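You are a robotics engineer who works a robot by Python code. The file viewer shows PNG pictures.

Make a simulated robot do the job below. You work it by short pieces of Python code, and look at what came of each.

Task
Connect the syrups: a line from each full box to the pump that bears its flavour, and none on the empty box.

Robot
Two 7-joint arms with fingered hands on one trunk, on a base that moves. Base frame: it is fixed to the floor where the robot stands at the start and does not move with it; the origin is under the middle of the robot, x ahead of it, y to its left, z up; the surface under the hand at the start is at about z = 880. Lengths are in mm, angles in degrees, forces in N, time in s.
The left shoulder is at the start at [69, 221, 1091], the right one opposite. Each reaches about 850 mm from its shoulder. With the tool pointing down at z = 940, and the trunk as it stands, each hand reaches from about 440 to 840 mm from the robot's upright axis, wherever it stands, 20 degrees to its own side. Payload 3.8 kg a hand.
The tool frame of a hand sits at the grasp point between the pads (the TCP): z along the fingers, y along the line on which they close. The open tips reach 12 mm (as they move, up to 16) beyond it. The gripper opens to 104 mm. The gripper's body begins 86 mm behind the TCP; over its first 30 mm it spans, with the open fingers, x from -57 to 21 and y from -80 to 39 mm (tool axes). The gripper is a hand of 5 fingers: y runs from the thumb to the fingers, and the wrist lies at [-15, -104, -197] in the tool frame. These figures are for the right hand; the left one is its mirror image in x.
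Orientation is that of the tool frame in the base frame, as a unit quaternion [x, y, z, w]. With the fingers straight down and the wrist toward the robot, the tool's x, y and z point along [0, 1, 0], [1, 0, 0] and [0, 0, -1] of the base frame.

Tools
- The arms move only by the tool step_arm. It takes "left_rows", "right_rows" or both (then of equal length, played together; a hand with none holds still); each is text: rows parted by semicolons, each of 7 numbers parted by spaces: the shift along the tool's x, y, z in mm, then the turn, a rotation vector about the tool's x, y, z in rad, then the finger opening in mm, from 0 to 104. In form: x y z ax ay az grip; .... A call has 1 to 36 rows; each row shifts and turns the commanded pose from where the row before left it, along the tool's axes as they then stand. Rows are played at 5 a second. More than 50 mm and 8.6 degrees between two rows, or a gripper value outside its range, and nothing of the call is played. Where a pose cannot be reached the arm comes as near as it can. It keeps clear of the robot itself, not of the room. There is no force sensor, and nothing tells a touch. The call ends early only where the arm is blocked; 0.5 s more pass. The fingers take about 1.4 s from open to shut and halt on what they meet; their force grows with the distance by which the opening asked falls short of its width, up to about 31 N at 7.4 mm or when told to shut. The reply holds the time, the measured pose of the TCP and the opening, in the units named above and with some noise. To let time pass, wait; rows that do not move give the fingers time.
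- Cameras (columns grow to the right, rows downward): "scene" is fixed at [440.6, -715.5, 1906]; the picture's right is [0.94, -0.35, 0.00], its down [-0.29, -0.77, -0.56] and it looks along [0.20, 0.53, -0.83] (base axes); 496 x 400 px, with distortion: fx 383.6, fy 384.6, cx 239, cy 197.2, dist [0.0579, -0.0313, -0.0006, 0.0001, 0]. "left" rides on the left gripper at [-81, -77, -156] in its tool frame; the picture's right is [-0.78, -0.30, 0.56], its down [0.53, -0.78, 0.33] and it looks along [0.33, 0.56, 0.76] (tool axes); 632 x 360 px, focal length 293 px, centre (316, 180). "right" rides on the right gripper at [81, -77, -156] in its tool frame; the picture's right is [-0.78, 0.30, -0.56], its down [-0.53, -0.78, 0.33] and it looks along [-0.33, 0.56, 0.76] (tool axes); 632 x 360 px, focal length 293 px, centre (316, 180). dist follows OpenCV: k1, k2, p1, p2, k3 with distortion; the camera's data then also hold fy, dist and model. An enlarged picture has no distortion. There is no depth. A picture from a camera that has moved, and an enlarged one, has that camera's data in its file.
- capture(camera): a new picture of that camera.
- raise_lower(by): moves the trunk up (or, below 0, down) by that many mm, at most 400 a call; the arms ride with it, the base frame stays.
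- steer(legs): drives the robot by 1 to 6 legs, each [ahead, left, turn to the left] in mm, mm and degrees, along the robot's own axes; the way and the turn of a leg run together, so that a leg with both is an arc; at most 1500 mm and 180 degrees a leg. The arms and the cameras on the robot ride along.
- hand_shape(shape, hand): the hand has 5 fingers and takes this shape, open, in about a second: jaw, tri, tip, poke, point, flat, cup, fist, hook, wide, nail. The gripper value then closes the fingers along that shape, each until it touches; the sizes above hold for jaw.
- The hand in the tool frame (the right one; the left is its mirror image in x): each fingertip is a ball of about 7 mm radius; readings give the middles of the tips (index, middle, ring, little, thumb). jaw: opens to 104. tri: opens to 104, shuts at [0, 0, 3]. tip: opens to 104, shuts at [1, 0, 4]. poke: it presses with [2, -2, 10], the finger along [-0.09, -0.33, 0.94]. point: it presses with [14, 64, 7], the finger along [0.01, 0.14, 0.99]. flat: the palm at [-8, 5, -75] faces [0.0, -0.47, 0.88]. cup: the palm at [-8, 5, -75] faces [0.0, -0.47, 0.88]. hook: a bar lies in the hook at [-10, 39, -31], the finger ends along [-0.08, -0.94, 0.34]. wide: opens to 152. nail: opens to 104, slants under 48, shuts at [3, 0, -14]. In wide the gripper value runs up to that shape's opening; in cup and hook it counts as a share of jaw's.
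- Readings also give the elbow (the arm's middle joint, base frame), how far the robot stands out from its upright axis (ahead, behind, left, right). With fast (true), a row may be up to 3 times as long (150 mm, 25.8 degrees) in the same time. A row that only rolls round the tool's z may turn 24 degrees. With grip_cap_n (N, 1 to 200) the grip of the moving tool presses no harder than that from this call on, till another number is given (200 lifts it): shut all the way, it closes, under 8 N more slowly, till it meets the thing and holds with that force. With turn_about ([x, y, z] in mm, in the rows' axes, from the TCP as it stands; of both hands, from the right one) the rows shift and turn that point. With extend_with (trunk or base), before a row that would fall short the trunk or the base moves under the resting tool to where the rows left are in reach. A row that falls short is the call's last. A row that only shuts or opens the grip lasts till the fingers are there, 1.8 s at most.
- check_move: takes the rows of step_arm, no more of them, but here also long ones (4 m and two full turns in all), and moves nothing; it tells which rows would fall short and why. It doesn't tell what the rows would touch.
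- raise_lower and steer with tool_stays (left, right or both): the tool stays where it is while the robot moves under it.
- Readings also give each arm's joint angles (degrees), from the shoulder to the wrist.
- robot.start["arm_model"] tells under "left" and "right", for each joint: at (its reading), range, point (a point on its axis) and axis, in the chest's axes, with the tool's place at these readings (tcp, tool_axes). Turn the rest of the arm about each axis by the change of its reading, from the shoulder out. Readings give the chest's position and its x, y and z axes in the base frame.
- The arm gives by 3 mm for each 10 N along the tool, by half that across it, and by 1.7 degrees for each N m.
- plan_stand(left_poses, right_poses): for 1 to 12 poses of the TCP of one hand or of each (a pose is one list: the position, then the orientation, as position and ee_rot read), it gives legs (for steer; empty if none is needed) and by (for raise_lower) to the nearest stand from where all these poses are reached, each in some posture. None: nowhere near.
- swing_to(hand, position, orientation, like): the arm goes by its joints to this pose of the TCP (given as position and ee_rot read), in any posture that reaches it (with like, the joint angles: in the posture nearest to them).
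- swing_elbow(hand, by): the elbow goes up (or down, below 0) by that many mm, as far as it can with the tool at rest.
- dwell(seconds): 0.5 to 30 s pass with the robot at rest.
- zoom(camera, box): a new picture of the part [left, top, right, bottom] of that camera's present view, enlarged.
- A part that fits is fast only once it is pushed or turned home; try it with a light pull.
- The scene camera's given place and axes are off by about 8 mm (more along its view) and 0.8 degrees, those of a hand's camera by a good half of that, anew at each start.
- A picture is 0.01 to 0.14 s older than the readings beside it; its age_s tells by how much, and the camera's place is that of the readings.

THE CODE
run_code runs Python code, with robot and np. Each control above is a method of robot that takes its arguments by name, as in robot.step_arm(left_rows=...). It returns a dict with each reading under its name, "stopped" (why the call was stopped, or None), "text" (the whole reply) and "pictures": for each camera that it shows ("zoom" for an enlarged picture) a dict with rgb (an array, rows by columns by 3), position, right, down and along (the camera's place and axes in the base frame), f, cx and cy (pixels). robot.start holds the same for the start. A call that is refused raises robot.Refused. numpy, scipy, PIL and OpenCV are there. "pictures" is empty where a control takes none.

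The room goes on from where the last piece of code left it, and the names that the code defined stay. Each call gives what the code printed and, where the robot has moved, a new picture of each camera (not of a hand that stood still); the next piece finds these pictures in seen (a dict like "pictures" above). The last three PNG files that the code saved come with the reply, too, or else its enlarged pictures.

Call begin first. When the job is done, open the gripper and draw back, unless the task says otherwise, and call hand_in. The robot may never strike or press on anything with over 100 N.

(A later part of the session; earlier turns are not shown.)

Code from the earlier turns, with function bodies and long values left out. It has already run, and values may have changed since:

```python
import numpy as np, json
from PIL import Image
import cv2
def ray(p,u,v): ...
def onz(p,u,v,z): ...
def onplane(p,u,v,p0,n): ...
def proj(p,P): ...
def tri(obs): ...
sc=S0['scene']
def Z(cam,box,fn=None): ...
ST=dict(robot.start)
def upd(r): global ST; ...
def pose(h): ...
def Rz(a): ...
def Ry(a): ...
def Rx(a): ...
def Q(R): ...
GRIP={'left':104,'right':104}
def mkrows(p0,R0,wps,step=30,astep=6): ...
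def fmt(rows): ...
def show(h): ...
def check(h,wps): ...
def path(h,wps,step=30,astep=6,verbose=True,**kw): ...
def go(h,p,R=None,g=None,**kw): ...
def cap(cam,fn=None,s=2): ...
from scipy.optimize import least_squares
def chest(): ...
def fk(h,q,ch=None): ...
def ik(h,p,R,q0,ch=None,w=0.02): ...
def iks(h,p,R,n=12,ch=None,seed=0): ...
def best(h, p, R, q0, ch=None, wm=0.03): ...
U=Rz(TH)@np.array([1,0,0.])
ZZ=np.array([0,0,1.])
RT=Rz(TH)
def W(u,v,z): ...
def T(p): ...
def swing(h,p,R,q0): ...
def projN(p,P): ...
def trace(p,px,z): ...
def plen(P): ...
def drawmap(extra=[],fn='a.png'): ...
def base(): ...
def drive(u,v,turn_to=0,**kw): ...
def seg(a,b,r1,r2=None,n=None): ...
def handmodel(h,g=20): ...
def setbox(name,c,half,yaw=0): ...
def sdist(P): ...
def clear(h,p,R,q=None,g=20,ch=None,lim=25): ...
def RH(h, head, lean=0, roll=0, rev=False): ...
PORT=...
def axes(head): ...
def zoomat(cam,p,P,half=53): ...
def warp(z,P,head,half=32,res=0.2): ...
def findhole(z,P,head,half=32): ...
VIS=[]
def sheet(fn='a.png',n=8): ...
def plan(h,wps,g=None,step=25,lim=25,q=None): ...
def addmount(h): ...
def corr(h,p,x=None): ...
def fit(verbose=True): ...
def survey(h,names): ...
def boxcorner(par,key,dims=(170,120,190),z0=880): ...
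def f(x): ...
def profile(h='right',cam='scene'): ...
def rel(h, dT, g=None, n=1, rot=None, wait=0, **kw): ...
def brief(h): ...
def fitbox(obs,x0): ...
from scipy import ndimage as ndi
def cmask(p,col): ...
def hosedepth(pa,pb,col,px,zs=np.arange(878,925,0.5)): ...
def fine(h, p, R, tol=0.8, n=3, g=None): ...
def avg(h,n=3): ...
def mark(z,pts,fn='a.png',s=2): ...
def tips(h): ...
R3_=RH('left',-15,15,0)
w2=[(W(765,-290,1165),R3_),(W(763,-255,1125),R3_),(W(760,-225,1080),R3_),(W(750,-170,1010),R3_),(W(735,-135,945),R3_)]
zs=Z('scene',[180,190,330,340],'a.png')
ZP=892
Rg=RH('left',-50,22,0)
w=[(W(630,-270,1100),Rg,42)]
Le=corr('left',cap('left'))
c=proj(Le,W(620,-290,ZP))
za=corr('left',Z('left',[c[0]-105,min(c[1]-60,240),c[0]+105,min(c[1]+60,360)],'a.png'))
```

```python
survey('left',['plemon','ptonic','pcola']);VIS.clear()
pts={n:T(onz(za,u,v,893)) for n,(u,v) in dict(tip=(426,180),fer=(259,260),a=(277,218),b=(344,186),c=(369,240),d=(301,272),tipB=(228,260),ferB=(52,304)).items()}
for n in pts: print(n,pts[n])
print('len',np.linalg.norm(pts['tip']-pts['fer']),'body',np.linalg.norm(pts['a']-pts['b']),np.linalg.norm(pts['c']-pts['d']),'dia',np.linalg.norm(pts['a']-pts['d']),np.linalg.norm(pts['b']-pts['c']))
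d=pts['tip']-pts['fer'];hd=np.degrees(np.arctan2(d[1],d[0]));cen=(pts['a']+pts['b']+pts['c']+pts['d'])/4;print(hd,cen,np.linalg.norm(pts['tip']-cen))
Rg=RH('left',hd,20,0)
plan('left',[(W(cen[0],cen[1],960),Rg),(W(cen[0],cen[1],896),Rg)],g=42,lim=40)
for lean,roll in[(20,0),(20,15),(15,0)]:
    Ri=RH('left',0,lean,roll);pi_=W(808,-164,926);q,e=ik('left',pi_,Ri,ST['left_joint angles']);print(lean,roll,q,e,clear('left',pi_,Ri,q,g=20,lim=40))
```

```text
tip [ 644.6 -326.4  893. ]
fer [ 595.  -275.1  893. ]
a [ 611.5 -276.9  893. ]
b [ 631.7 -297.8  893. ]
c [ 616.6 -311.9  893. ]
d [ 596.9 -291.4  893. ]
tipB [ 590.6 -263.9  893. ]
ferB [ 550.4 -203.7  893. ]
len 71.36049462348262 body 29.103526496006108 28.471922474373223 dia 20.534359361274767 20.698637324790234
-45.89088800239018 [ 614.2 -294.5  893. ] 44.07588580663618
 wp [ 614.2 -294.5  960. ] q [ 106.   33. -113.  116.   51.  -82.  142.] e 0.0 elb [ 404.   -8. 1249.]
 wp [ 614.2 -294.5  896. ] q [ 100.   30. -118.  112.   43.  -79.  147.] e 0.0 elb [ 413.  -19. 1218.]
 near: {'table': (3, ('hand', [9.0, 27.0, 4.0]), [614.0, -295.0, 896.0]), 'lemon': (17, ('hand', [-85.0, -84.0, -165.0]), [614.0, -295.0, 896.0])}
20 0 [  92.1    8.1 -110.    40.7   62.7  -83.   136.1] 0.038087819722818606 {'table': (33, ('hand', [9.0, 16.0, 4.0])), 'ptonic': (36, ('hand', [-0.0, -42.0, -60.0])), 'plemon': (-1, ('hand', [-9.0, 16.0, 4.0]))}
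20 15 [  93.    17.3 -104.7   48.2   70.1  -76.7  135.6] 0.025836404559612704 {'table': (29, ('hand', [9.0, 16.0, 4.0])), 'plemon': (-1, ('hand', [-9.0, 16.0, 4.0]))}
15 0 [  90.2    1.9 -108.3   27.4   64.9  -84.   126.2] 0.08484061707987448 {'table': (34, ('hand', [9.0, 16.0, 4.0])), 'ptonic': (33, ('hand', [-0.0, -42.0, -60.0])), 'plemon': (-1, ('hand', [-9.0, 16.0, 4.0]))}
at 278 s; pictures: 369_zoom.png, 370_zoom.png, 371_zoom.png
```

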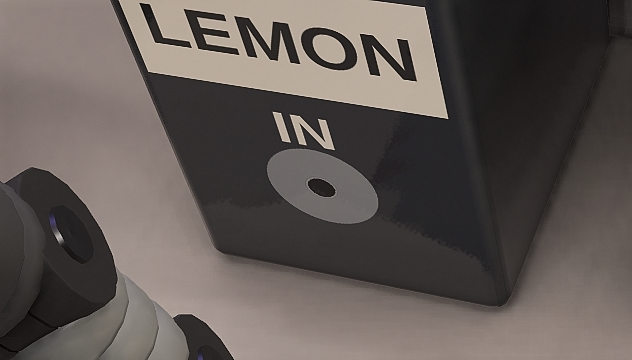

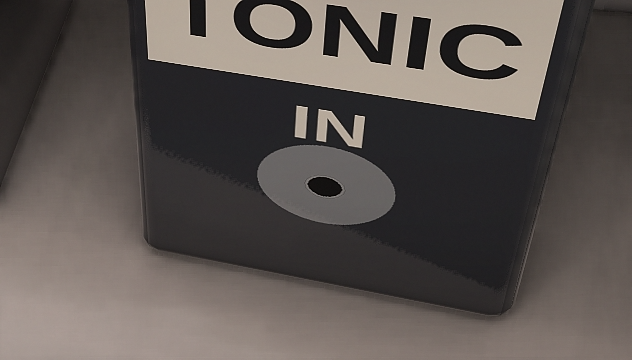

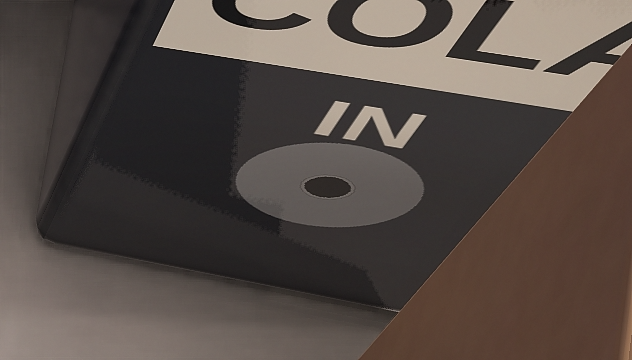

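```python
def pickpose(h,cen,hd,lean=20,back=4.5,z=897):
    a=np.array([np.cos(np.radians(hd)),np.sin(np.radians(hd))]);c=np.array(cen[:2])-back*a
    return W(c[0],c[1],z),RH(h,hd,lean,0)
pg,Rg=pickpose('left',cen,hd)
path('left',[(pg+[0,0,120],Rg,38),(pg+[0,0,35],Rg)],verbose=False)
pm,Rm=fine('left',pg+[0,0,35],Rg);print(T(pm),T(pg))
Lf=corr('left',cap('left'));zb=corr('left',Z('left',[250,170,460,290]))
def plugpts(cen,hd,z=892.3):
    a=np.array([np.cos(np.radians(hd)),np.sin(np.radians(hd)),0]);c=np.array([cen[0],cen[1],z])
    return [W(*(c+a*t)) for t in(44.3,14.5,0,-14.5,-27)]
tp=tips('left')
mark(zb,[(tp[i]-35*ZZ,(255,255,0)) for i in(0,1,4)]+[(x,(255,0,0)) for x in plugpts(cen,hd)]);
```

```text
[ 610.9 -291.   931.8] [ 611.  -291.3  897. ]
at 284 s; pictures: scene, left, a.png
```

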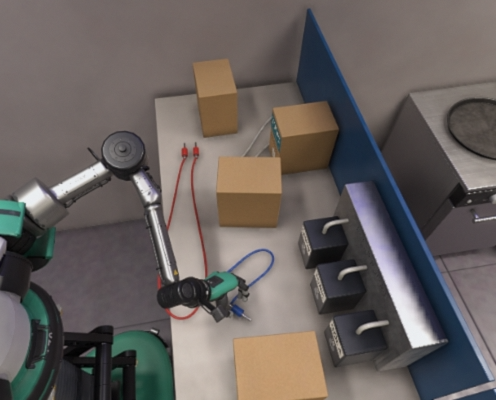

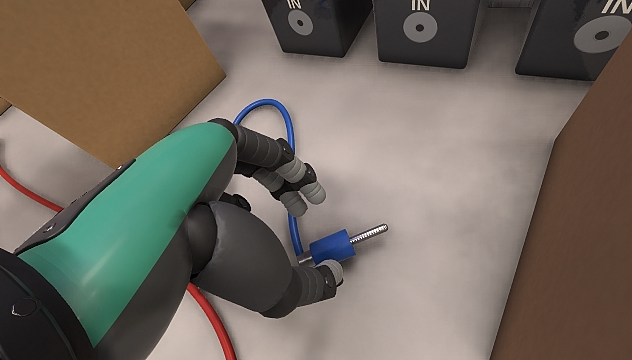

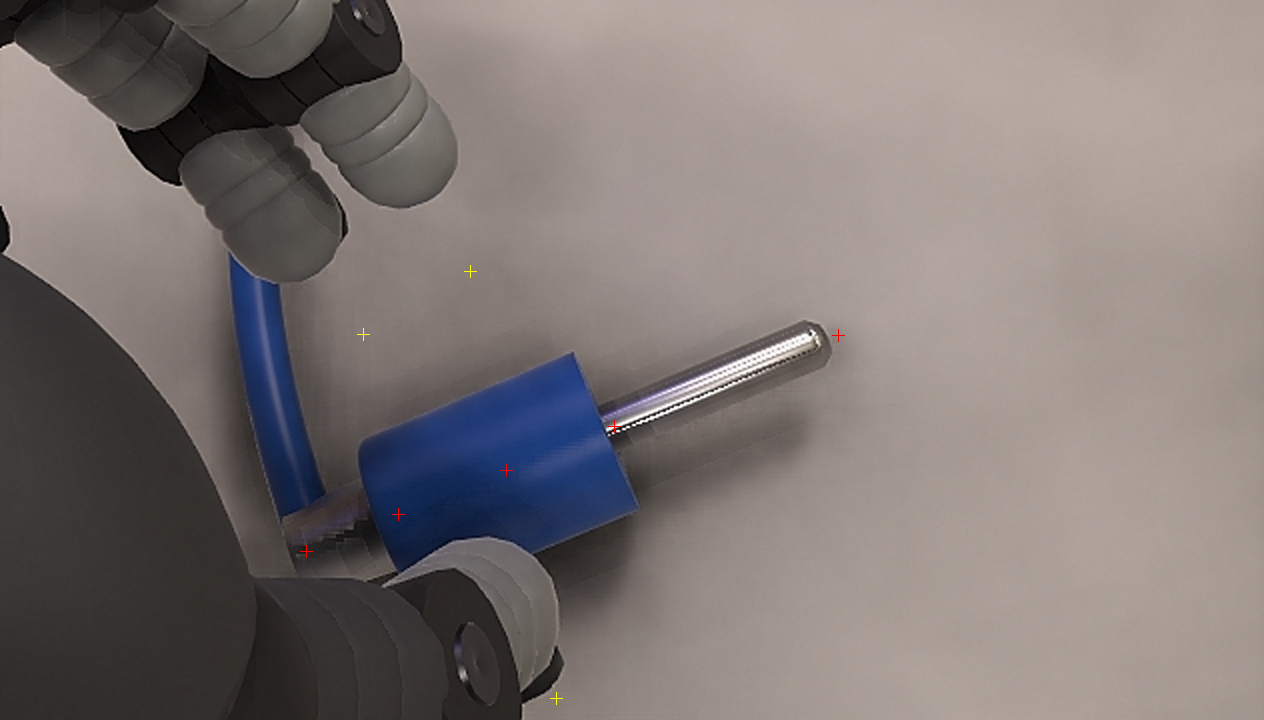

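```python
rel('left',[-0.9,0.9,-25],n=4);rel('left',[0,0,-9.5],n=3,wait=2);pm,_=avg('left',2);print(T(pm))
upd(robot.step_arm(left_rows='0 0 0 0 0 0 24; 0 0 0 0 0 0 0; 0 0 0 0 0 0 0',grip_cap_n=200));GRIP['left']=0
brief('left');print(ST['left_fingertips'])
z1=Z('left',[270,175,430,270])
rel('left',[0,0,35],n=5,wait=2);brief('left');print(ST['left_fingertips'])
z2=Z('left',[270,175,430,270])
Image.fromarray(np.vstack([z1['rgb'],z2['rgb']])).save('a.png')
```

```text
[ 610.7 -289.4  899.8]
left [ 610.9 -289.4  900.2] w 14.8 t 289.0
[[-8.8, 10.3, 4.8], [9.7, 17.2, 4.1], [25.5, -6.6, -55.5], [37.1, -8.8, -61.8], [-0.4, -17.9, 3.4]]
left [ 609.7 -290.3  933.8] w 10.2 t 290.9
[[-8.2, 4.2, 1.7], [9.6, 9.3, 2.6], [25.0, -6.7, -60.2], [36.2, -6.9, -65.7], [-0.7, -4.9, -0.4]]
at 291 s; pictures: scene, left, a.png
```

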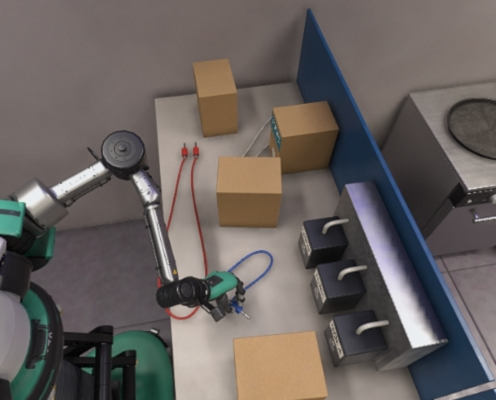

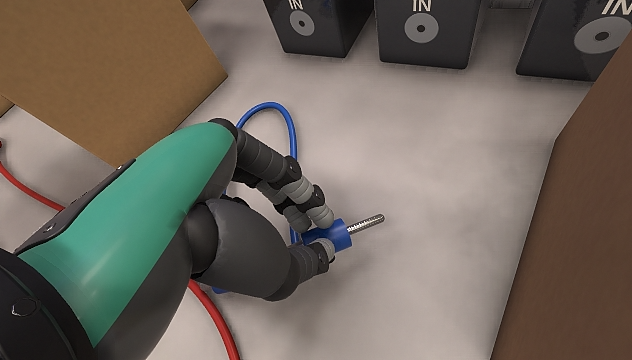

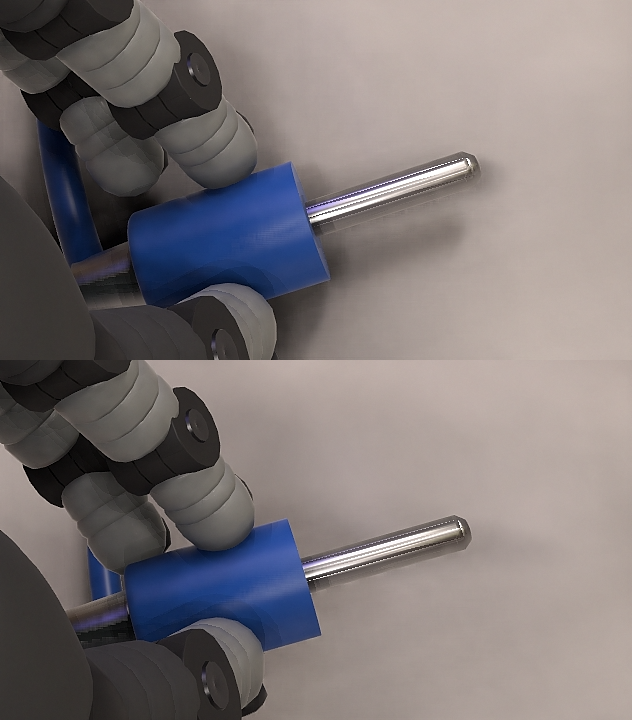

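```python
for i in range(3):
    upd(robot.dwell(seconds=1));print(ST['left_width'],ST['left_fingertips'])
z3=corr('left',Z('left',[270,175,430,270]))
tp=tips('left')
a=mark(z3,[(tp[i],(0,255,0)) for i in(0,1,4)],fn=None,s=1)
p,_=pose('left');c=proj(sc,p)
zs=Z('scene',[c[0]-41,c[1]-33,c[0]+41,c[1]+33],'b.png')
Image.fromarray(a).save('a.png')
```

```text
0.2 [[-9.7, 0.1, 3.4], [8.8, 2.0, 2.3], [25.0, -7.0, -62.2], [36.2, -6.9, -67.3], [0.5, 2.4, -0.9]]
0.2 [[-9.5, 0.0, 2.8], [8.8, 2.0, 2.3], [25.2, -4.6, -66.2], [36.8, -6.1, -71.5], [-0.7, 3.1, -0.7]]
0.2 [[-9.5, 0.0, 2.8], [8.8, 2.0, 2.3], [24.9, -3.8, -65.0], [36.8, -6.1, -71.5], [-0.7, 3.1, -0.7]]
at 294 s; pictures: scene, left, b.png, a.png
```

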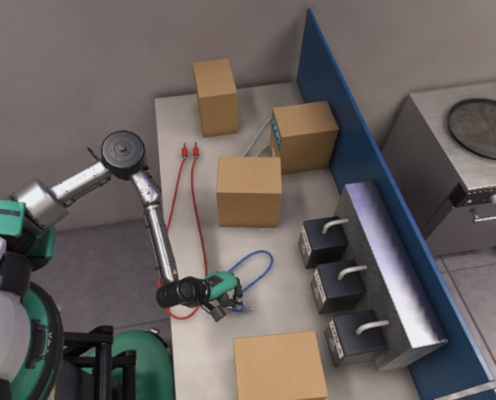

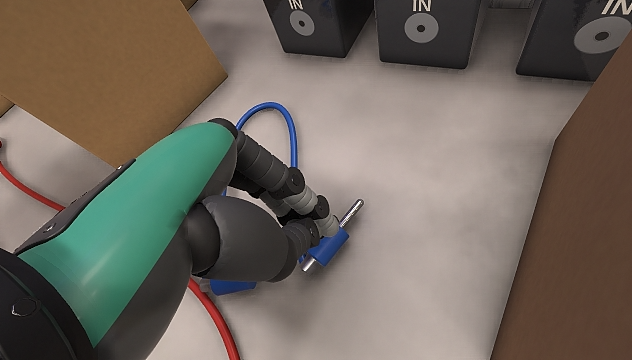

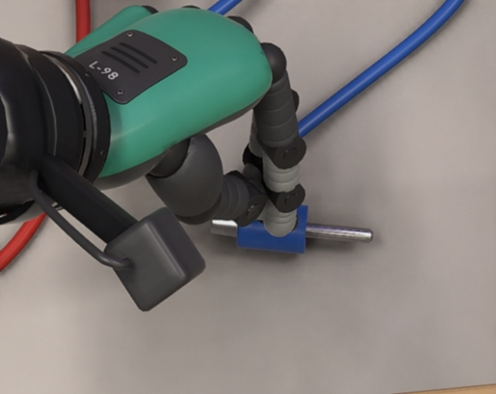

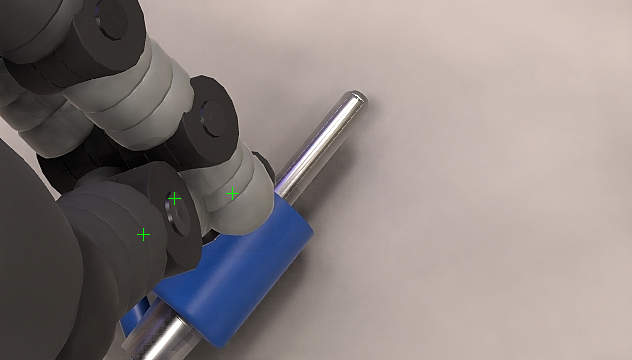

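```python
rel('left',[0,10,100],n=5,g=40)
go('left',W(620,-200,1150),RH('left',-50,15,0),verbose=False)
w=[(W(660,-640,1330),RH('right',25,70,5))]
p=w[0][0];d=sc['position']-p;print(T(d/np.linalg.norm(d))*100)
x=d/np.linalg.norm(d);zt=RT@np.array([0.9,0.43,0]);zt=zt-x*(zt@x);zt/=np.linalg.norm(zt)
print(proj(sc,p))
for p in[W(700,-480,1330),W(720,-450,1300)]:
    d=sc['position']-p;x=d/np.linalg.norm(d);zt=RT@np.array([0.8,0.6,0]);zt=zt-x*(zt@x);zt/=np.linalg.norm(zt);Rv=np.c_[x,np.cross(zt,x),zt]
    print(proj(sc,p));plan('right',[(p,Rv)]);print(check('right',[(p,Rv)]))
```

```text
[-15.8   3.6  98.7]
[316.9 468.4]
[311.8 328.1]
 wp [ 700. -480. 1330.] q [ 71.  45. -53. 122.  -9. -69. 172.] e 0.0 elb [ 358. -774. 1127.]
 near: {}
every row is in reach
right fingertips at the last pose, as now bent (base frame): [[611.0, -631.0, 1337.0], [615.0, -627.0, 1321.0], [553.0, -615.0, 1289.0], [549.0, -614.0, 1277.0], [586.0, -576.0, 1332.0]]
[315.8 312.1]
 wp [ 720. -450. 1300.] q [ 63.  35. -51. 116. -20. -67. 172.] e 0.0 elb [ 372. -734. 1085.]
 near: {}
every row is in reach
right fingertips at the last pose, as now bent (base frame): [[636.0, -605.0, 1306.0], [641.0, -601.0, 1291.0], [579.0, -588.0, 1258.0], [575.0, -586.0, 1245.0], [612.0, -550.0, 1303.0]]
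at 297 s; pictures: scene, left
```

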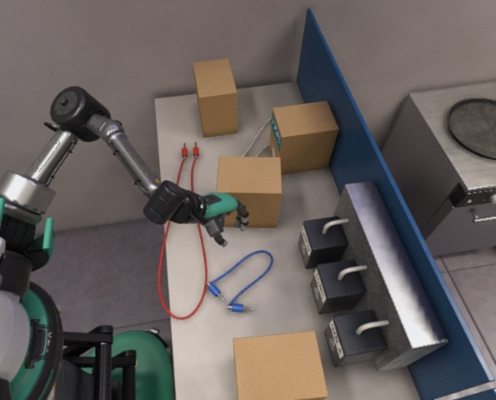

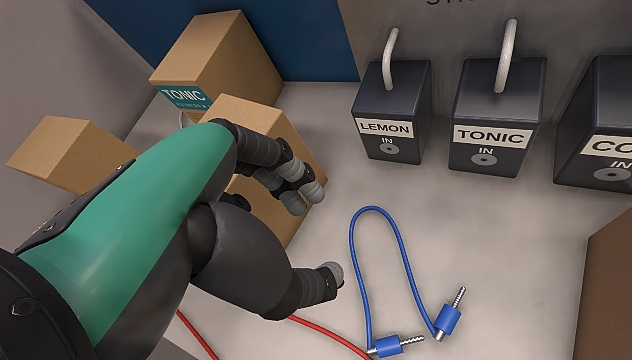

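```python
p=W(700,-470,1360);d=sc['position']-p;x=d/np.linalg.norm(d);zt=RT@np.array([0.55,0.83,0]);zt=zt-x*(zt@x);zt/=np.linalg.norm(zt);Rv=np.c_[x,np.cross(zt,x),zt]
plan('right',[(p,Rv)]);go('right',p,Rv)
def profile2(h='right'):
    p,R=pose(h);c=proj(sc,p+R@np.array([0,5,-25]))
    z=Z('scene',[c[0]-50,min(c[1]-40,400-80),c[0]+50,min(c[1]+40,400)])
    ys,zs=np.meshgrid(np.arange(-55,70,0.25),np.arange(-75,30,0.25))
    G=p+ys[...,None]*R[:,1]+zs[...,None]*R[:,2];mx,my=projN(z,G);im=cv2.remap(z['rgb'],mx,my,cv2.INTER_LINEAR)
    im=np.clip(im*1.5,0,255).astype(np.uint8)
    for y in range(-50,70,10): cv2.line(im,(4*(y+55),0),(4*(y+55),420),(90,90,160) if y else (255,0,0),1)
    for k in range(-70,30,10): cv2.line(im,(0,4*(k+75)),(500,4*(k+75)),(90,90,160) if k else (255,0,0),1)
    for i in(0,1,4):
        t=ST[h+'_fingertips'][i];cv2.circle(im,(int(4*(t[1]+55)),int(4*(t[2]+75))),28,(255,255,0),1)
    return im
ims=[]
for sh in('jaw','tri','tip','nail'):
    upd(robot.hand_shape(shape=sh,hand='right'));upd(robot.step_arm(right_rows='0 0 0 0 0 0 20'));upd(robot.dwell(seconds=1));GRIP['right']=20
    print(sh,ST['right_width'],ST['right_fingertips']);ims.append(profile2())
Image.fromarray(np.vstack([np.hstack(ims[:2]),np.hstack(ims[2:])])).save('a.png')
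```

```text
wp [ 700. -470. 1360.] q [ 59.  45. -35. 117.   5. -38. 156.] e 0.0 elb [ 340. -776. 1093.]
 near: {}
err [-0.3 -0.4  1.8] 0.2
right p [ 598.2 -594.3 1361.8] x [-0.27, -0.21, 0.94] y [0.71, -0.7, 0.05] z [0.65, 0.68, 0.34] w 43.1 elb [184.1, -839.6, 1115.1] q [63.8, 48.5, -40.8, 117.0, 2.7, -37.8, 162.2] t 301.8
jaw 20.0 [[6.4, 17.9, 3.1], [-10.8, 16.8, 2.6], [-27.0, 18.5, 0.8], [-43.7, 20.0, -11.7], [-0.3, -18.2, 3.2]]
tri 17.3 [[9.0, 17.2, 3.6], [-9.1, 18.0, 3.8], [-24.7, -7.3, -56.1], [-37.3, -8.3, -61.7], [0.0, -18.2, 2.8]]
tip 19.9 [[-0.4, 16.3, 4.9], [-9.2, -2.7, -47.1], [-25.1, -6.9, -54.2], [-35.8, -8.1, -60.8], [0.1, -17.9, 2.4]]
nail 20.6 [[3.0, 17.1, -13.7], [-9.9, -4.4, -47.0], [-25.1, -6.9, -54.2], [-37.4, -7.7, -61.5], [2.1, -18.6, -14.2]]
at 318 s; pictures: scene, right, a.png
```

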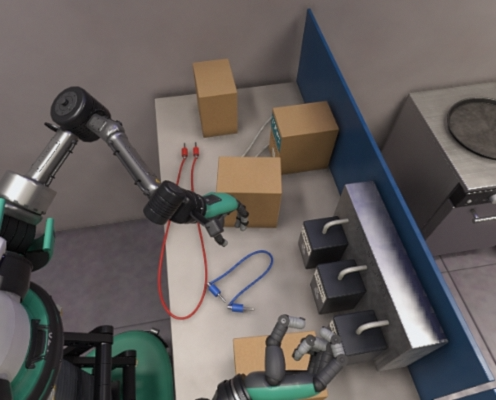

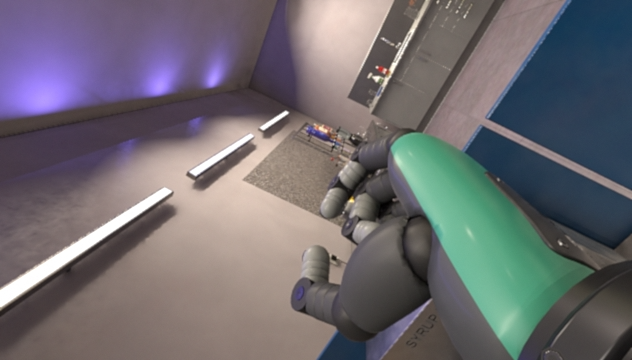

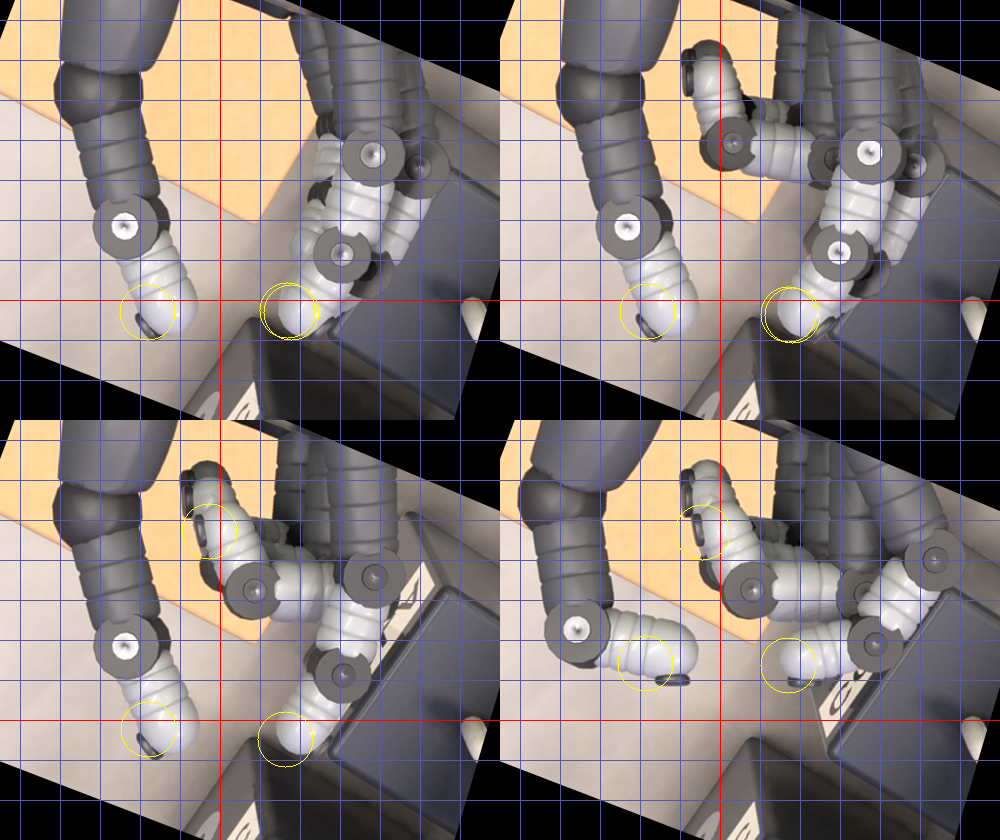

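```python
upd(robot.hand_shape(shape='tri',hand='right'));GRIP['right']=45
go('right',W(560,-700,1280),RH('right',100,0,0),verbose=False)
go('left',W(620,-270,1080),RH('left',-35,15,0),verbose=False);upd(robot.dwell(seconds=0.8))
Le=corr('left',cap('left'));c=proj(Le,W(615,-295,ZP))
za=corr('left',Z('left',[c[0]-70,min(c[1]-40,280),c[0]+70,min(c[1]+40,360)],'a.png'))
```

```text
at 325 s; pictures: scene, right, left, a.png
```

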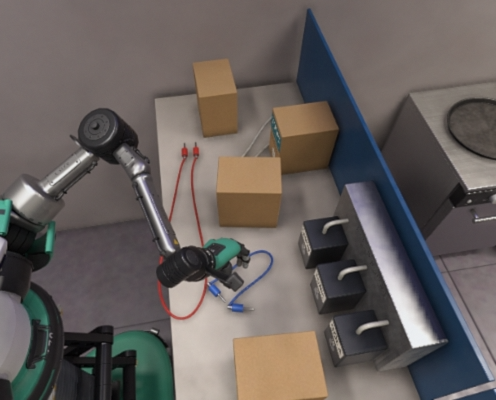

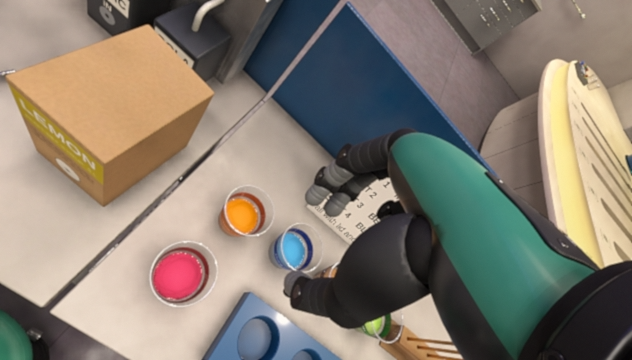

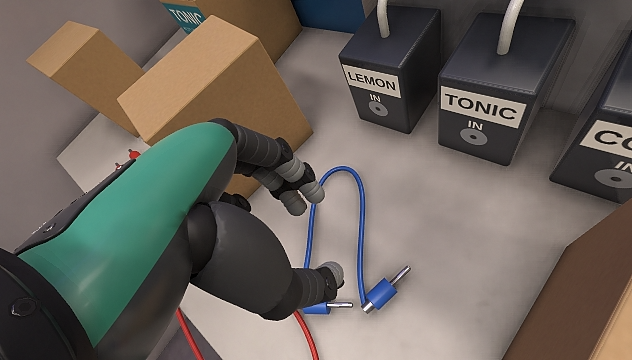

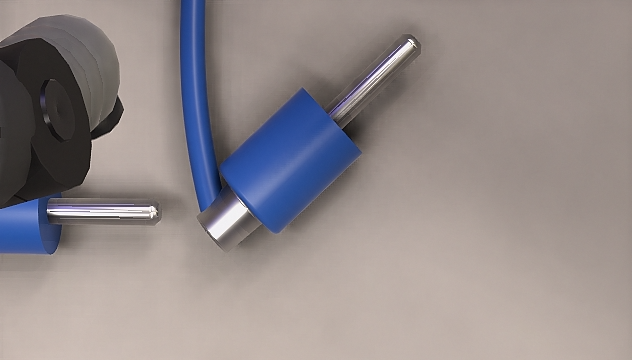

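```python
def plugpose(z,tip,corners,zp=895):
    P=np.array([T(onz(z,u,v,zp)) for u,v in corners]);t=T(onz(z,*tip,zp));cen=P.mean(0);d=t-cen
    hd=np.degrees(np.arctan2(d[1],d[0]));print('cen',cen,'head',round(hd,1),'tip dist',round(np.linalg.norm(d),1),'sides',np.linalg.norm(P-np.roll(P,1,0),axis=1));return cen,hd
cen,hd=plugpose(za,(414,37),[(218,169),(302,88),(362,151),(275,233)])
upd(robot.hand_shape(shape='tip',hand='left'));GRIP['left']=30
pg,Rg=pickpose('left',cen,hd,lean=24,back=2,z=896)
w=[(pg+[0,0,120],Rg,30),(pg+[0,0,35],Rg),(pg,Rg)]
plan('left',w,lim=40);print(check('left',w))
```

```text
cen [ 615.3 -287.7  895. ] head -15.1 tip dist 43.8 sides [19.9 29.4 20.3 29.1]
 wp [ 613.4 -287.2 1016. ] q [ 112.   23. -108.  108.   68. -102.  165.] e 0.0 elb [ 419.  -54. 1273.]
 wp [ 613.4 -287.2  931. ] q [ 104.   20. -115.  106.   61.  -97.  171.] e 0.0 elb [ 430.  -67. 1232.]
 wp [ 613.4 -287.2  896. ] q [  99.   19. -115.  103.   56.  -96.  172.] e 0.0 elb [ 433.  -70. 1206.]
 near: {'table': (3, ('hand', [9.0, 21.0, 4.0]), [613.0, -287.0, 896.0]), 'lemon': (13, ('hand', [-85.0, -84.0, -165.0]), [613.0, -287.0, 896.0])}
every row is in reach
left fingertips at the last pose, as now bent (base frame): [[575.0, -347.0, 894.0], [523.0, -391.0, 935.0], [505.0, -385.0, 936.0], [493.0, -381.0, 937.0], [524.0, -452.0, 894.0]]
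at 327 s; pictures: scene, left
```

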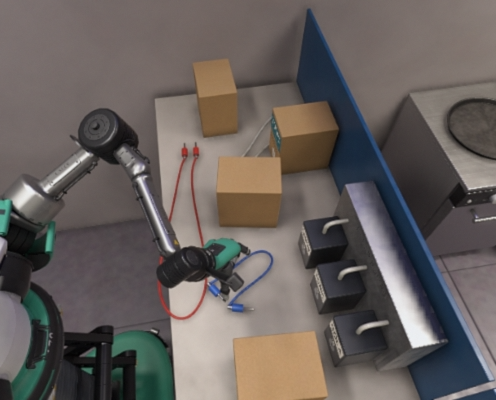

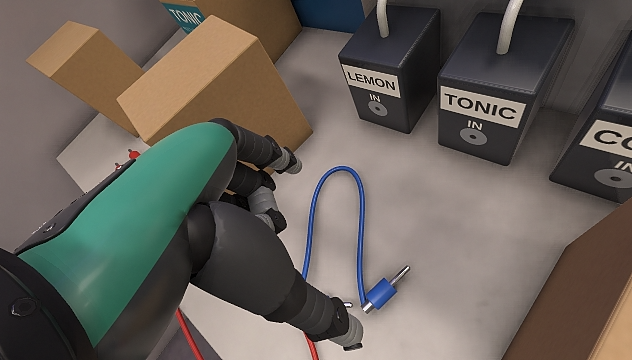

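```python
upd(robot.step_arm(left_rows='0 0 0 0 0 0 30'))
upd(robot.swing_elbow(hand='left',by=-70));show('left')
plan('left',w,lim=40)
path('left',w[:2],verbose=False)
pm,Rm=fine('left',pg+[0,0,35],Rg);print(T(pm),T(pg));show('left')
zb=corr('left',Z('left',[250,170,460,290]))
tp=tips('left')
mark(zb,[(tp[i]-35*ZZ,(255,255,0)) for i in(0,4)]+[(x,(255,0,0)) for x in plugpts(cen,hd,895)]);
```

```text
left p [ 554.8 -382.3 1080.9] x [-0.67, 0.7, -0.26] y [0.72, 0.69, -0.0] z [0.18, -0.18, -0.97] w 29.3 elb [399.9, -80.9, 1234.0] q [102.1, 33.3, -86.1, 110.2, 60.4, -108.7, 128.9] t 331.4
 wp [ 613.4 -287.2 1016. ] q [  94.   26.  -91.  108.   53. -115.  158.] e 0.0 elb [ 424.  -42. 1195.]
 wp [ 613.4 -287.2  931. ] q [  87.   25.  -98.  105.   46. -108.  162.] e 0.0 elb [ 422.  -47. 1158.]
 wp [ 613.4 -287.2  896. ] q [  84.   24. -100.  103.   43. -105.  164.] e 0.0 elb [ 421.  -51. 1143.]
 near: {'table': (3, ('hand', [9.0, 21.0, 4.0]), [613.0, -287.0, 896.0]), 'lemon': (13, ('hand', [-85.0, -84.0, -165.0]), [613.0, -287.0, 896.0])}
[ 613.3 -289.3  930.4] [ 613.4 -287.2  896. ]
left p [ 547.8 -397.8  930.4] x [-0.82, 0.39, -0.41] y [0.43, 0.9, -0.0] z [0.37, -0.18, -0.91] w 29.3 elb [408.0, -130.2, 1183.6] q [94.6, 23.9, -103.8, 106.6, 52.4, -104.9, 166.1] t 339.9
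at 340 s; pictures: scene, left, a.png
```

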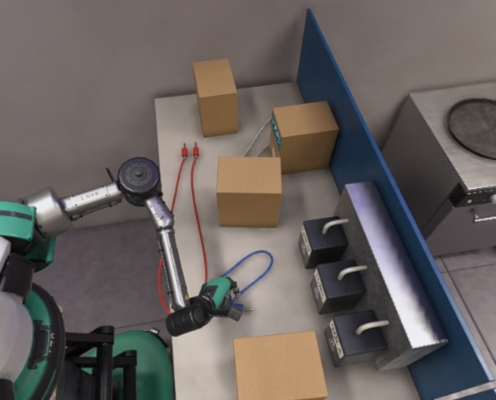

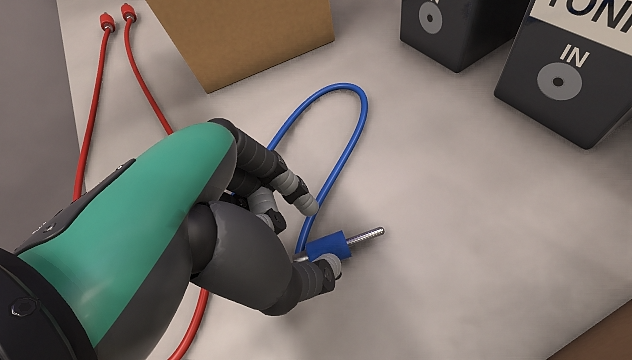

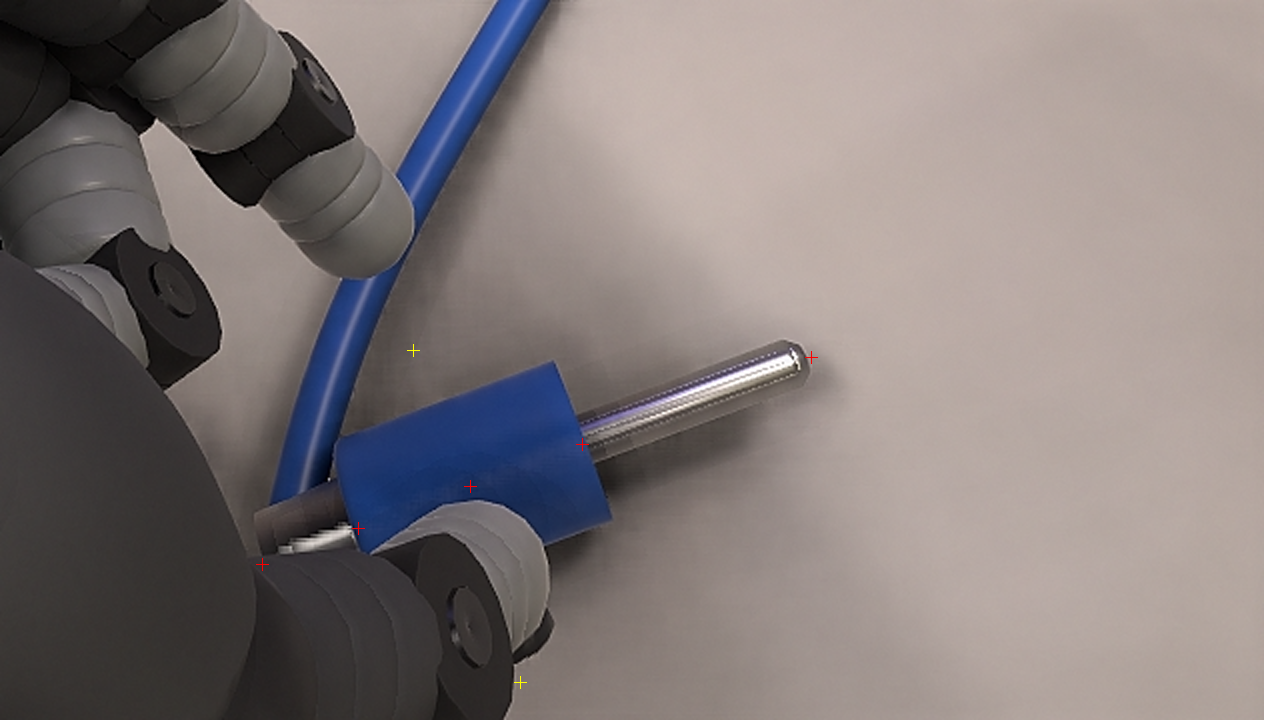

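```python
def touchdown(h,z0,zmin=886,step=1.5):
    # from a commanded height z0, step down till the measured height lags; return the contact height
    pm,_=avg(h,2);off=pm[2]-z0;zc=z0
    while zc>zmin:
        rel(h,[0,0,-step],wait=1);zc-=step;pm,_=avg(h,2);lag=pm[2]-off-zc;print(' cmd',round(zc,1),T(pm),round(lag,1))
        if lag>1.7: break
    rel(h,[0,0,lag+0.2],wait=1);return pm[2]
rel('left',[2,0,-29],n=5,wait=2)
zc=touchdown('left',901.4)
upd(robot.step_arm(left_rows='0 0 0 0 0 0 0; 0 0 0 0 0 0 0',grip_cap_n=12));GRIP['left']=0
brief('left');print(ST['left_fingertips'])
z1=Z('left',[270,175,430,270])
rel('left',[0,0,12],n=3,wait=2);brief('left')
z2=Z('left',[270,175,430,270])
for i in range(3): upd(robot.dwell(seconds=2));print(ST['left_width'],ST['left_fingertips'][0],ST['left_fingertips'][4])
z3=Z('left',[270,175,430,270])
Image.fromarray(np.vstack([z1['rgb'],z2['rgb'],z3['rgb']])).save('a.png')
```

```text
cmd 899.9 [ 613.9 -286.6  900.3] -2.5
 cmd 898.4 [ 613.5 -286.8  900.3] -1.0
 cmd 896.9 [ 614.4 -286.7  899.3] -0.5
 cmd 895.4 [ 615.3 -286.2  896.9] -1.4
 cmd 893.9 [ 616.5 -284.8  895.6] -1.2
 cmd 892.4 [ 616.3 -284.7  894.5] -0.8
 cmd 890.9 [ 615.9 -286.   893.9] 0.1
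 cmd 889.4 [ 616.3 -285.9  893.3] 1.0
 cmd 887.9 [ 615.3 -286.   892.5] 1.7
left [ 616. -285.  894.] w 14.5 t 358.5
[[-1.1, 14.1, 5.1], [8.8, -4.0, -47.6], [24.3, -7.6, -55.7], [35.8, -8.3, -62.5], [0.0, -18.0, 2.7]]
left [ 613.9 -285.4  904. ] w 17.1 t 359.9
17.1 [0.3, 14.0, 3.8] [0.4, -17.4, 3.0]
17.1 [0.3, 14.0, 3.8] [0.4, -17.4, 3.0]
17.1 [0.3, 14.0, 3.8] [0.4, -17.4, 3.0]
at 366 s; pictures: scene, left, a.png
```

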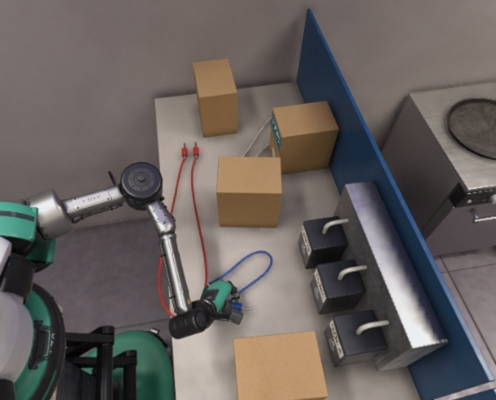

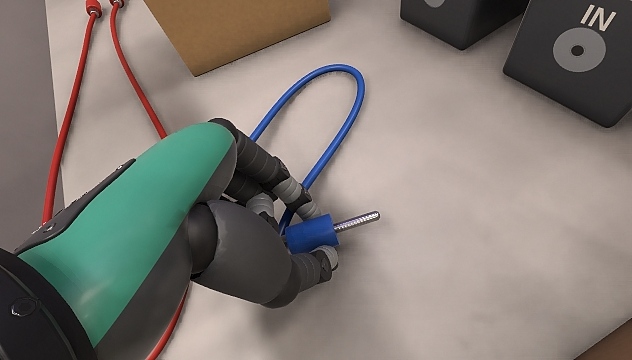

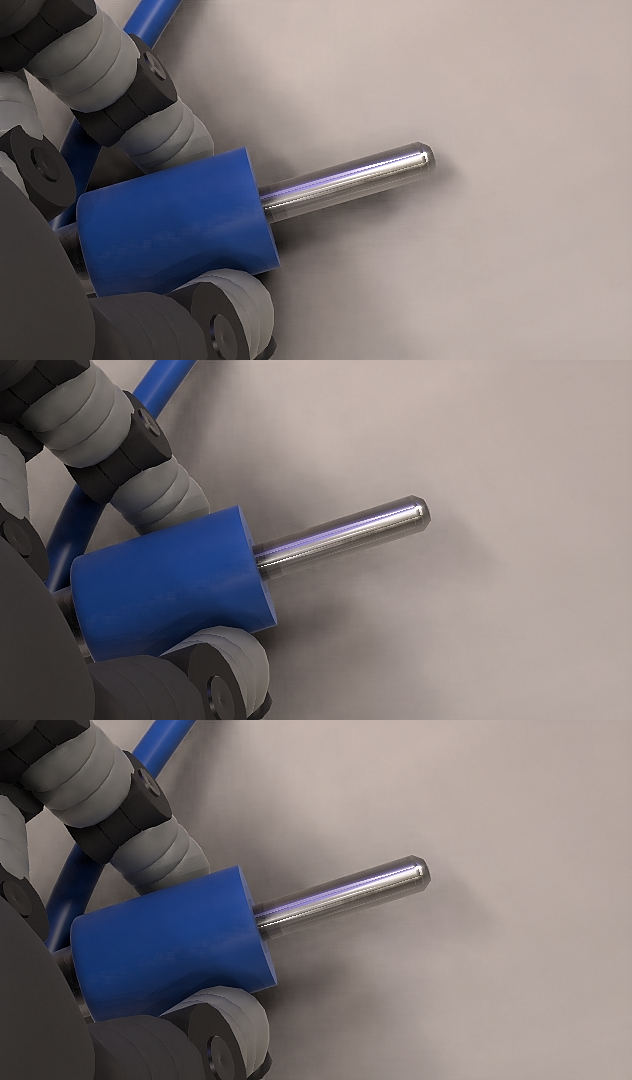

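```python
Ri=RH('left',0,24,15)
w=[(W(620,-280,975),Rg),(W(700,-200,975),RH('left',-8,24,10)),(W(745,-164,950),Ri)]
plan('left',w+[(W(810,-164,926),Ri)],g=20,lim=40);print(check('left',w+[(W(810,-164,926),Ri)]))
path('left',w,step=15);upd(robot.dwell(seconds=1))
zh=corr('left',Z('left',[280,195,385,255],'a.png'))
p,_=pose('left');c=proj(sc,p+15*U)
zs=Z('scene',[c[0]-41,c[1]-33,c[0]+41,c[1]+33],'b.png')
```

```text
wp [ 620. -280.  975.] q [  99.   26. -101.  108.   56. -107.  162.] e 0.0 elb [ 426.  -41. 1204.]
 wp [ 700. -200.  975.] q [ 98.  36. -98.  95.  58. -94. 152.] e 0.0 elb [ 404.    6. 1200.]
 wp [ 745. -164.  950.] q [ 94.  34. -96.  81.  60. -88. 151.] e 0.0 elb [ 408.   -1. 1186.]
 wp [ 810. -164.  926.] q [ 91.  22. -96.  56.  60. -80. 140.] e 0.0 elb [ 431.  -61. 1170.]
 near: {'plemon': (-3, ('hand', [-9.0, 16.0, 4.0]), [810.0, -164.0, 926.0]), 'table': (29, ('hand', [9.0, 16.0, 4.0]), [810.0, -164.0, 926.0])}
every row is in reach
left fingertips at the last pose, as now bent (base frame): [[769.0, -303.0, 918.0], [738.0, -299.0, 973.0], [719.0, -297.0, 974.0], [706.0, -297.0, 974.0], [763.0, -332.0, 927.0]]
err [ 2.  -2.1 -1.3] 0.3
left p [ 702.5 -304.   948.7] x [-0.92, 0.07, -0.39] y [0.18, 0.95, -0.26] z [0.35, -0.31, -0.88] w 17.1 elb [399.1, -78.9, 1186.6] q [93.1, 33.4, -95.9, 80.0, 59.3, -87.4, 150.0] t 369.9
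at 371 s; pictures: scene, left, a.png, b.png
```

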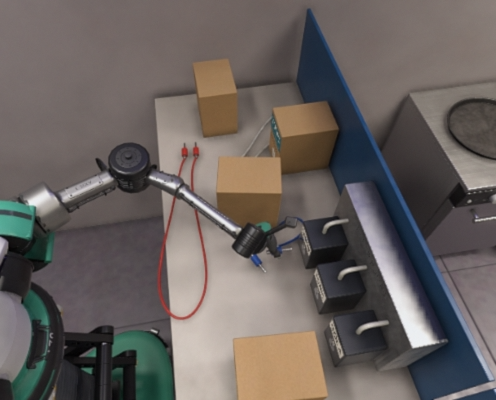

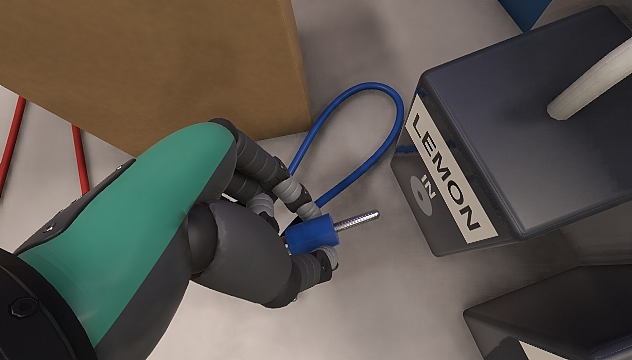

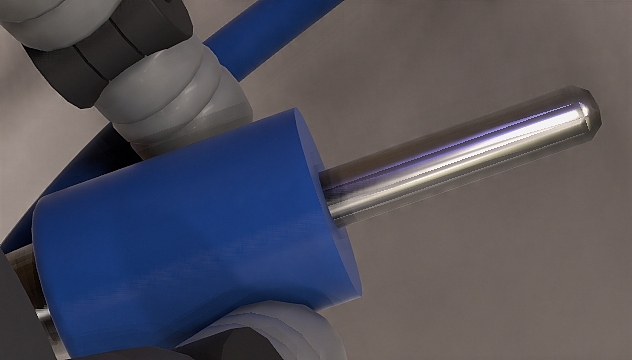

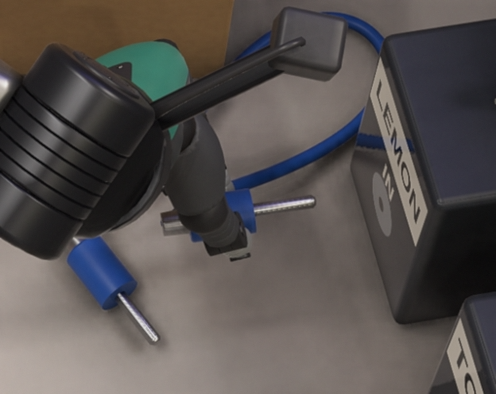

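```python
PD=dict(Rb=10.2,Lb=29.0,rp=3.0,Lp=30.0)
def plugedges(cam,P,a,D):
    # outline samples: list of (3D point, 3D neighbour for the tangent, tag)
    o=np.array(cam['position']);E=[]
    def frame(s):
        d=o-(P+a*s);d=d-a*(d@a);dn=np.linalg.norm(d);e1=d/dn;return e1,np.cross(a,e1),dn
    e1,e2,dn=frame(0)
    for r,ss,tag in[(D['Rb'],np.linspace(-D['Lb']+2,-1,14),'b'),(D['rp'],np.linspace(5,D['Lp']-3,12),'p')]:
        c=r/dn;sn=np.sqrt(1-c*c)
        for sg in(1,-1):
            for s in ss:
                X=P+a*s+r*(c*e1+sg*sn*e2);E.append((X,X+a*0.5,tag))
    front=(o-P)@a>0
    for s,near,tag in[(0,not front,'f'),(-D['Lb'],(o-P+a*D['Lb'])@a>0,'r')]:
        for t in np.radians(np.r_[np.linspace(-75,-32,6),np.linspace(32,75,6)]):
            sg=1 if near else -1
            X=P+a*s+D['Rb']*(sg*np.cos(t)*e1+np.sin(t)*e2);E.append((X,X+0.5*(-sg*np.sin(t)*e1+np.cos(t)*e2),tag))
    if front:
        for t in np.radians(np.linspace(-70,70,12)):
            X=P+D['Rb']*(np.cos(t)*e1+np.sin(t)*e2);E.append((X,X+0.5*(-np.sin(t)*e1+np.cos(t)*e2),'n'))
    for y in(-0.8,0,0.8):
        X=P+a*D['Lp']+y*e2;E.append((X,X+0.5*e2,'t'))
    return E
def axisdir(a0,x):
    b=np.cross(a0,ZZ);b/=np.linalg.norm(b);c=np.cross(b,a0);a=a0+x[0]*b+x[1]*c;return a/np.linalg.norm(a)
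def drawplug(z,P,a,D=PD,s=2,extra=[]):
    im=cv2.resize(z['rgb'],None,fx=s,fy=s,interpolation=cv2.INTER_CUBIC)
    for X,_,t in plugedges(z,P,a,D):
        c=(proj(z,X)+0.5)*s-0.5;cv2.circle(im,(int(round(c[0])),int(round(c[1]))),2,(255,255,0),-1)
    for X,col in extra:
        c=(proj(z,X)+0.5)*s-0.5;cv2.drawMarker(im,(int(round(c[0])),int(round(c[1]))),col,cv2.MARKER_CROSS,14,1)
    return im
def fitplug(z,P,a,D=PD,free=(),rng=(10,6,4,3),prior=(3,0.15)):
    img=cv2.GaussianBlur(z['rgb'].astype(np.float32),(0,0),0.8);D=dict(D);P0=P.copy();a00=a.copy();D0=dict(D)
    for rg in rng:
        E=plugedges(z,P,a,D);obs=[]
        for k,(X,X2,t) in enumerate(E):
            c=proj(z,X);tg=proj(z,X2)-c;n=np.array([-tg[1],tg[0]])/np.linalg.norm(tg);ts=np.arange(-rg-1,rg+1.01,0.25);tn=tg/np.linalg.norm(tg)
            if not(3<c[0]<img.shape[1]-4 and 3<c[1]<img.shape[0]-4): continue
            pr=np.mean([np.stack([ndi.map_coordinates(img[...,ch],[c[1]+ts*n[1]+o*tn[1],c[0]+ts*n[0]+o*tn[0]],order=1,mode='nearest') for ch in range(3)],1) for o in(-2,0,2)],0)
            g=np.linalg.norm(pr[8:]-pr[:-8],axis=1);j=(g*np.exp(-0.5*(ts[4:-4]/rg)**2)).argmax()
            if g[j]>5: obs.append((k,t,c+n*ts[4+j],n,min(g[j]/25,1)))
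        tags=[e[2] for e in E]
        def f(x):
            DD=dict(D);DD.update({k:D[k]+x[5+i] for i,k in enumerate(free)});aa=axisdir(a,x[3:5]/50);E2=plugedges(z,P+x[:3],aa,DD)
            if len(E2)!=len(E): E2=[e for e in E2 if e[2]!='n'];idx=np.cumsum([t!='n' for t in tags])-1
            else: idx=np.arange(len(E))
            return np.r_[[(0 if (t=='n' and len(E2)!=len(E)) else w*((proj(z,E2[idx[k]][0])-c)@n)) for k,t,c,n,w in obs],(P+x[:3]-P0)/prior[0]*0.5,(aa-a00)/prior[1]*0.5,[(DD[k]-D0[k])*0.5 for k in free]]
        s=least_squares(f,np.zeros(5+len(free)),loss='cauchy',f_scale=max(0.6,rg/5));x=s.x
        P=P+x[:3];a=axisdir(a,x[3:5]/50);D.update({k:D[k]+x[5+i] for i,k in enumerate(free)})
    r=s.fun[:len(obs)];print(' fit n',len(obs),'inliers',int((np.abs(r)<1).sum()),'med',round(float(np.median(np.abs(r))),2),{k:round(D[k],2) for k in free})
    return P,a,D
def hp(a):
    t=T(a);return round(float(np.degrees(np.arctan2(t[1],t[0]))),1),round(float(np.degrees(np.arcsin(t[2]))),1)
X,e=tri([(zh,601,113),(zs,316,202)]);print('tip 2view',T(X),e)
X2,e=tri([(zh,330,201),(zs,254,209)]);print('root 2view',T(X2),e,hp((X-X2)/np.linalg.norm(X-X2)))
p,R=pose('left');print(T(p))
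P0=onplane(zh,329,201,p+R@np.array([0,-1.7,0]),R[:,1]);Pt=onplane(zh,601,113,p+R@np.array([0,-1.7,0]),R[:,1]);print(T(P0),T(Pt))
P0=onz(zh,329,201,p[2]+1);a0=onz(zh,601,113,p[2]+3)-P0;a0/=np.linalg.norm(a0)
P1,a1,D1=fitplug(zh,P0,a0,free=('Lb','rp','Lp'),prior=(6,0.3));print(T(P1),hp(a1),T(P1+a1*D1['Lp']))
Image.fromarray(drawplug(zh,P1,a1,D1)).save('a.png')
```

```text
tip 2view [ 793.1 -169.3  941.3] [1.9, 1.9]
root 2view [ 762.3 -169.8  948. ] [2.5, 2.5] (1.0, -12.2)
[ 748.  -165.4  948.9]
[ 760.1 -168.   945.9] [ 791.1 -169.   942.3]
 fit n 79 inliers 77 med 0.15 {'Lb': np.float64(29.1), 'rp': np.float64(2.96), 'Lp': np.float64(29.44)}
[ 760.  -168.5  949.9] (-2.6, 4.7) [ 789.3 -169.8  952.3]
at 371 s; pictures: a.png
```

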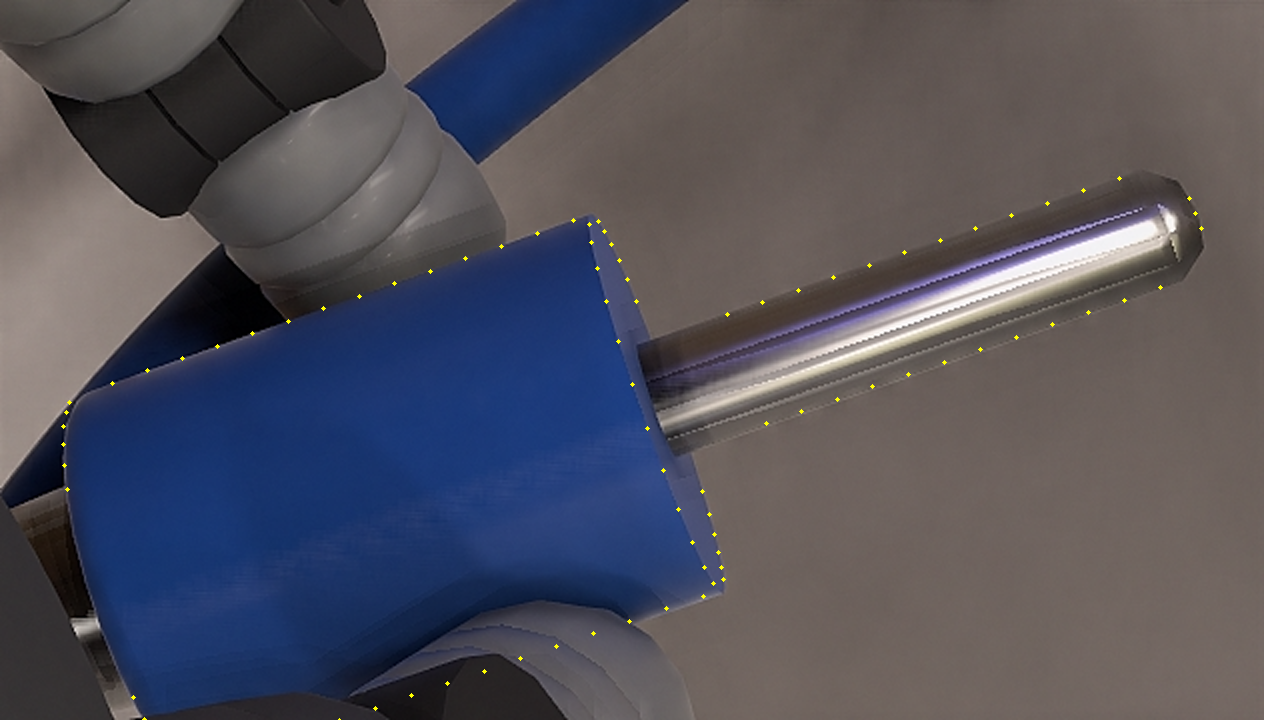

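```python
PD.update(Lb=29.1,rp=2.96,Lp=29.45)
res=[]
for z in(za,zb):
    pp=plugpts(cen,hd,894);P,a,D=fitplug(z,pp[1],(pp[0]-pp[1])/np.linalg.norm(pp[0]-pp[1]),prior=(8,0.1));print(T(P),hp(a),T(z['position']));res.append((z['position'],P))
(o1,p1),(o2,p2)=res
A=(p1-o1)-(p2-o2);s=A@(o2-o1)/(A@A);print('scale',s,T(o1+s*(p1-o1)),T(o2+s*(p2-o2)))
for i in range(2): survey('left',['plemon'])
sheet()
```

```text
fit n 79 inliers 71 med 0.33 {}
[ 628.9 -291.1  892.3] (-15.0, -4.9) [ 605.  -357.6 1247.3]
 fit n 70 inliers 65 med 0.26 {}
[ 629.7 -290.5  893.3] (-15.2, -1.0) [ 604.1 -363.5 1100.8]
scale 0.9930054120188455 [ 628.8 -291.6  894.8] [ 629.6 -291.   894.8]
at 371 s; pictures: a.png
```

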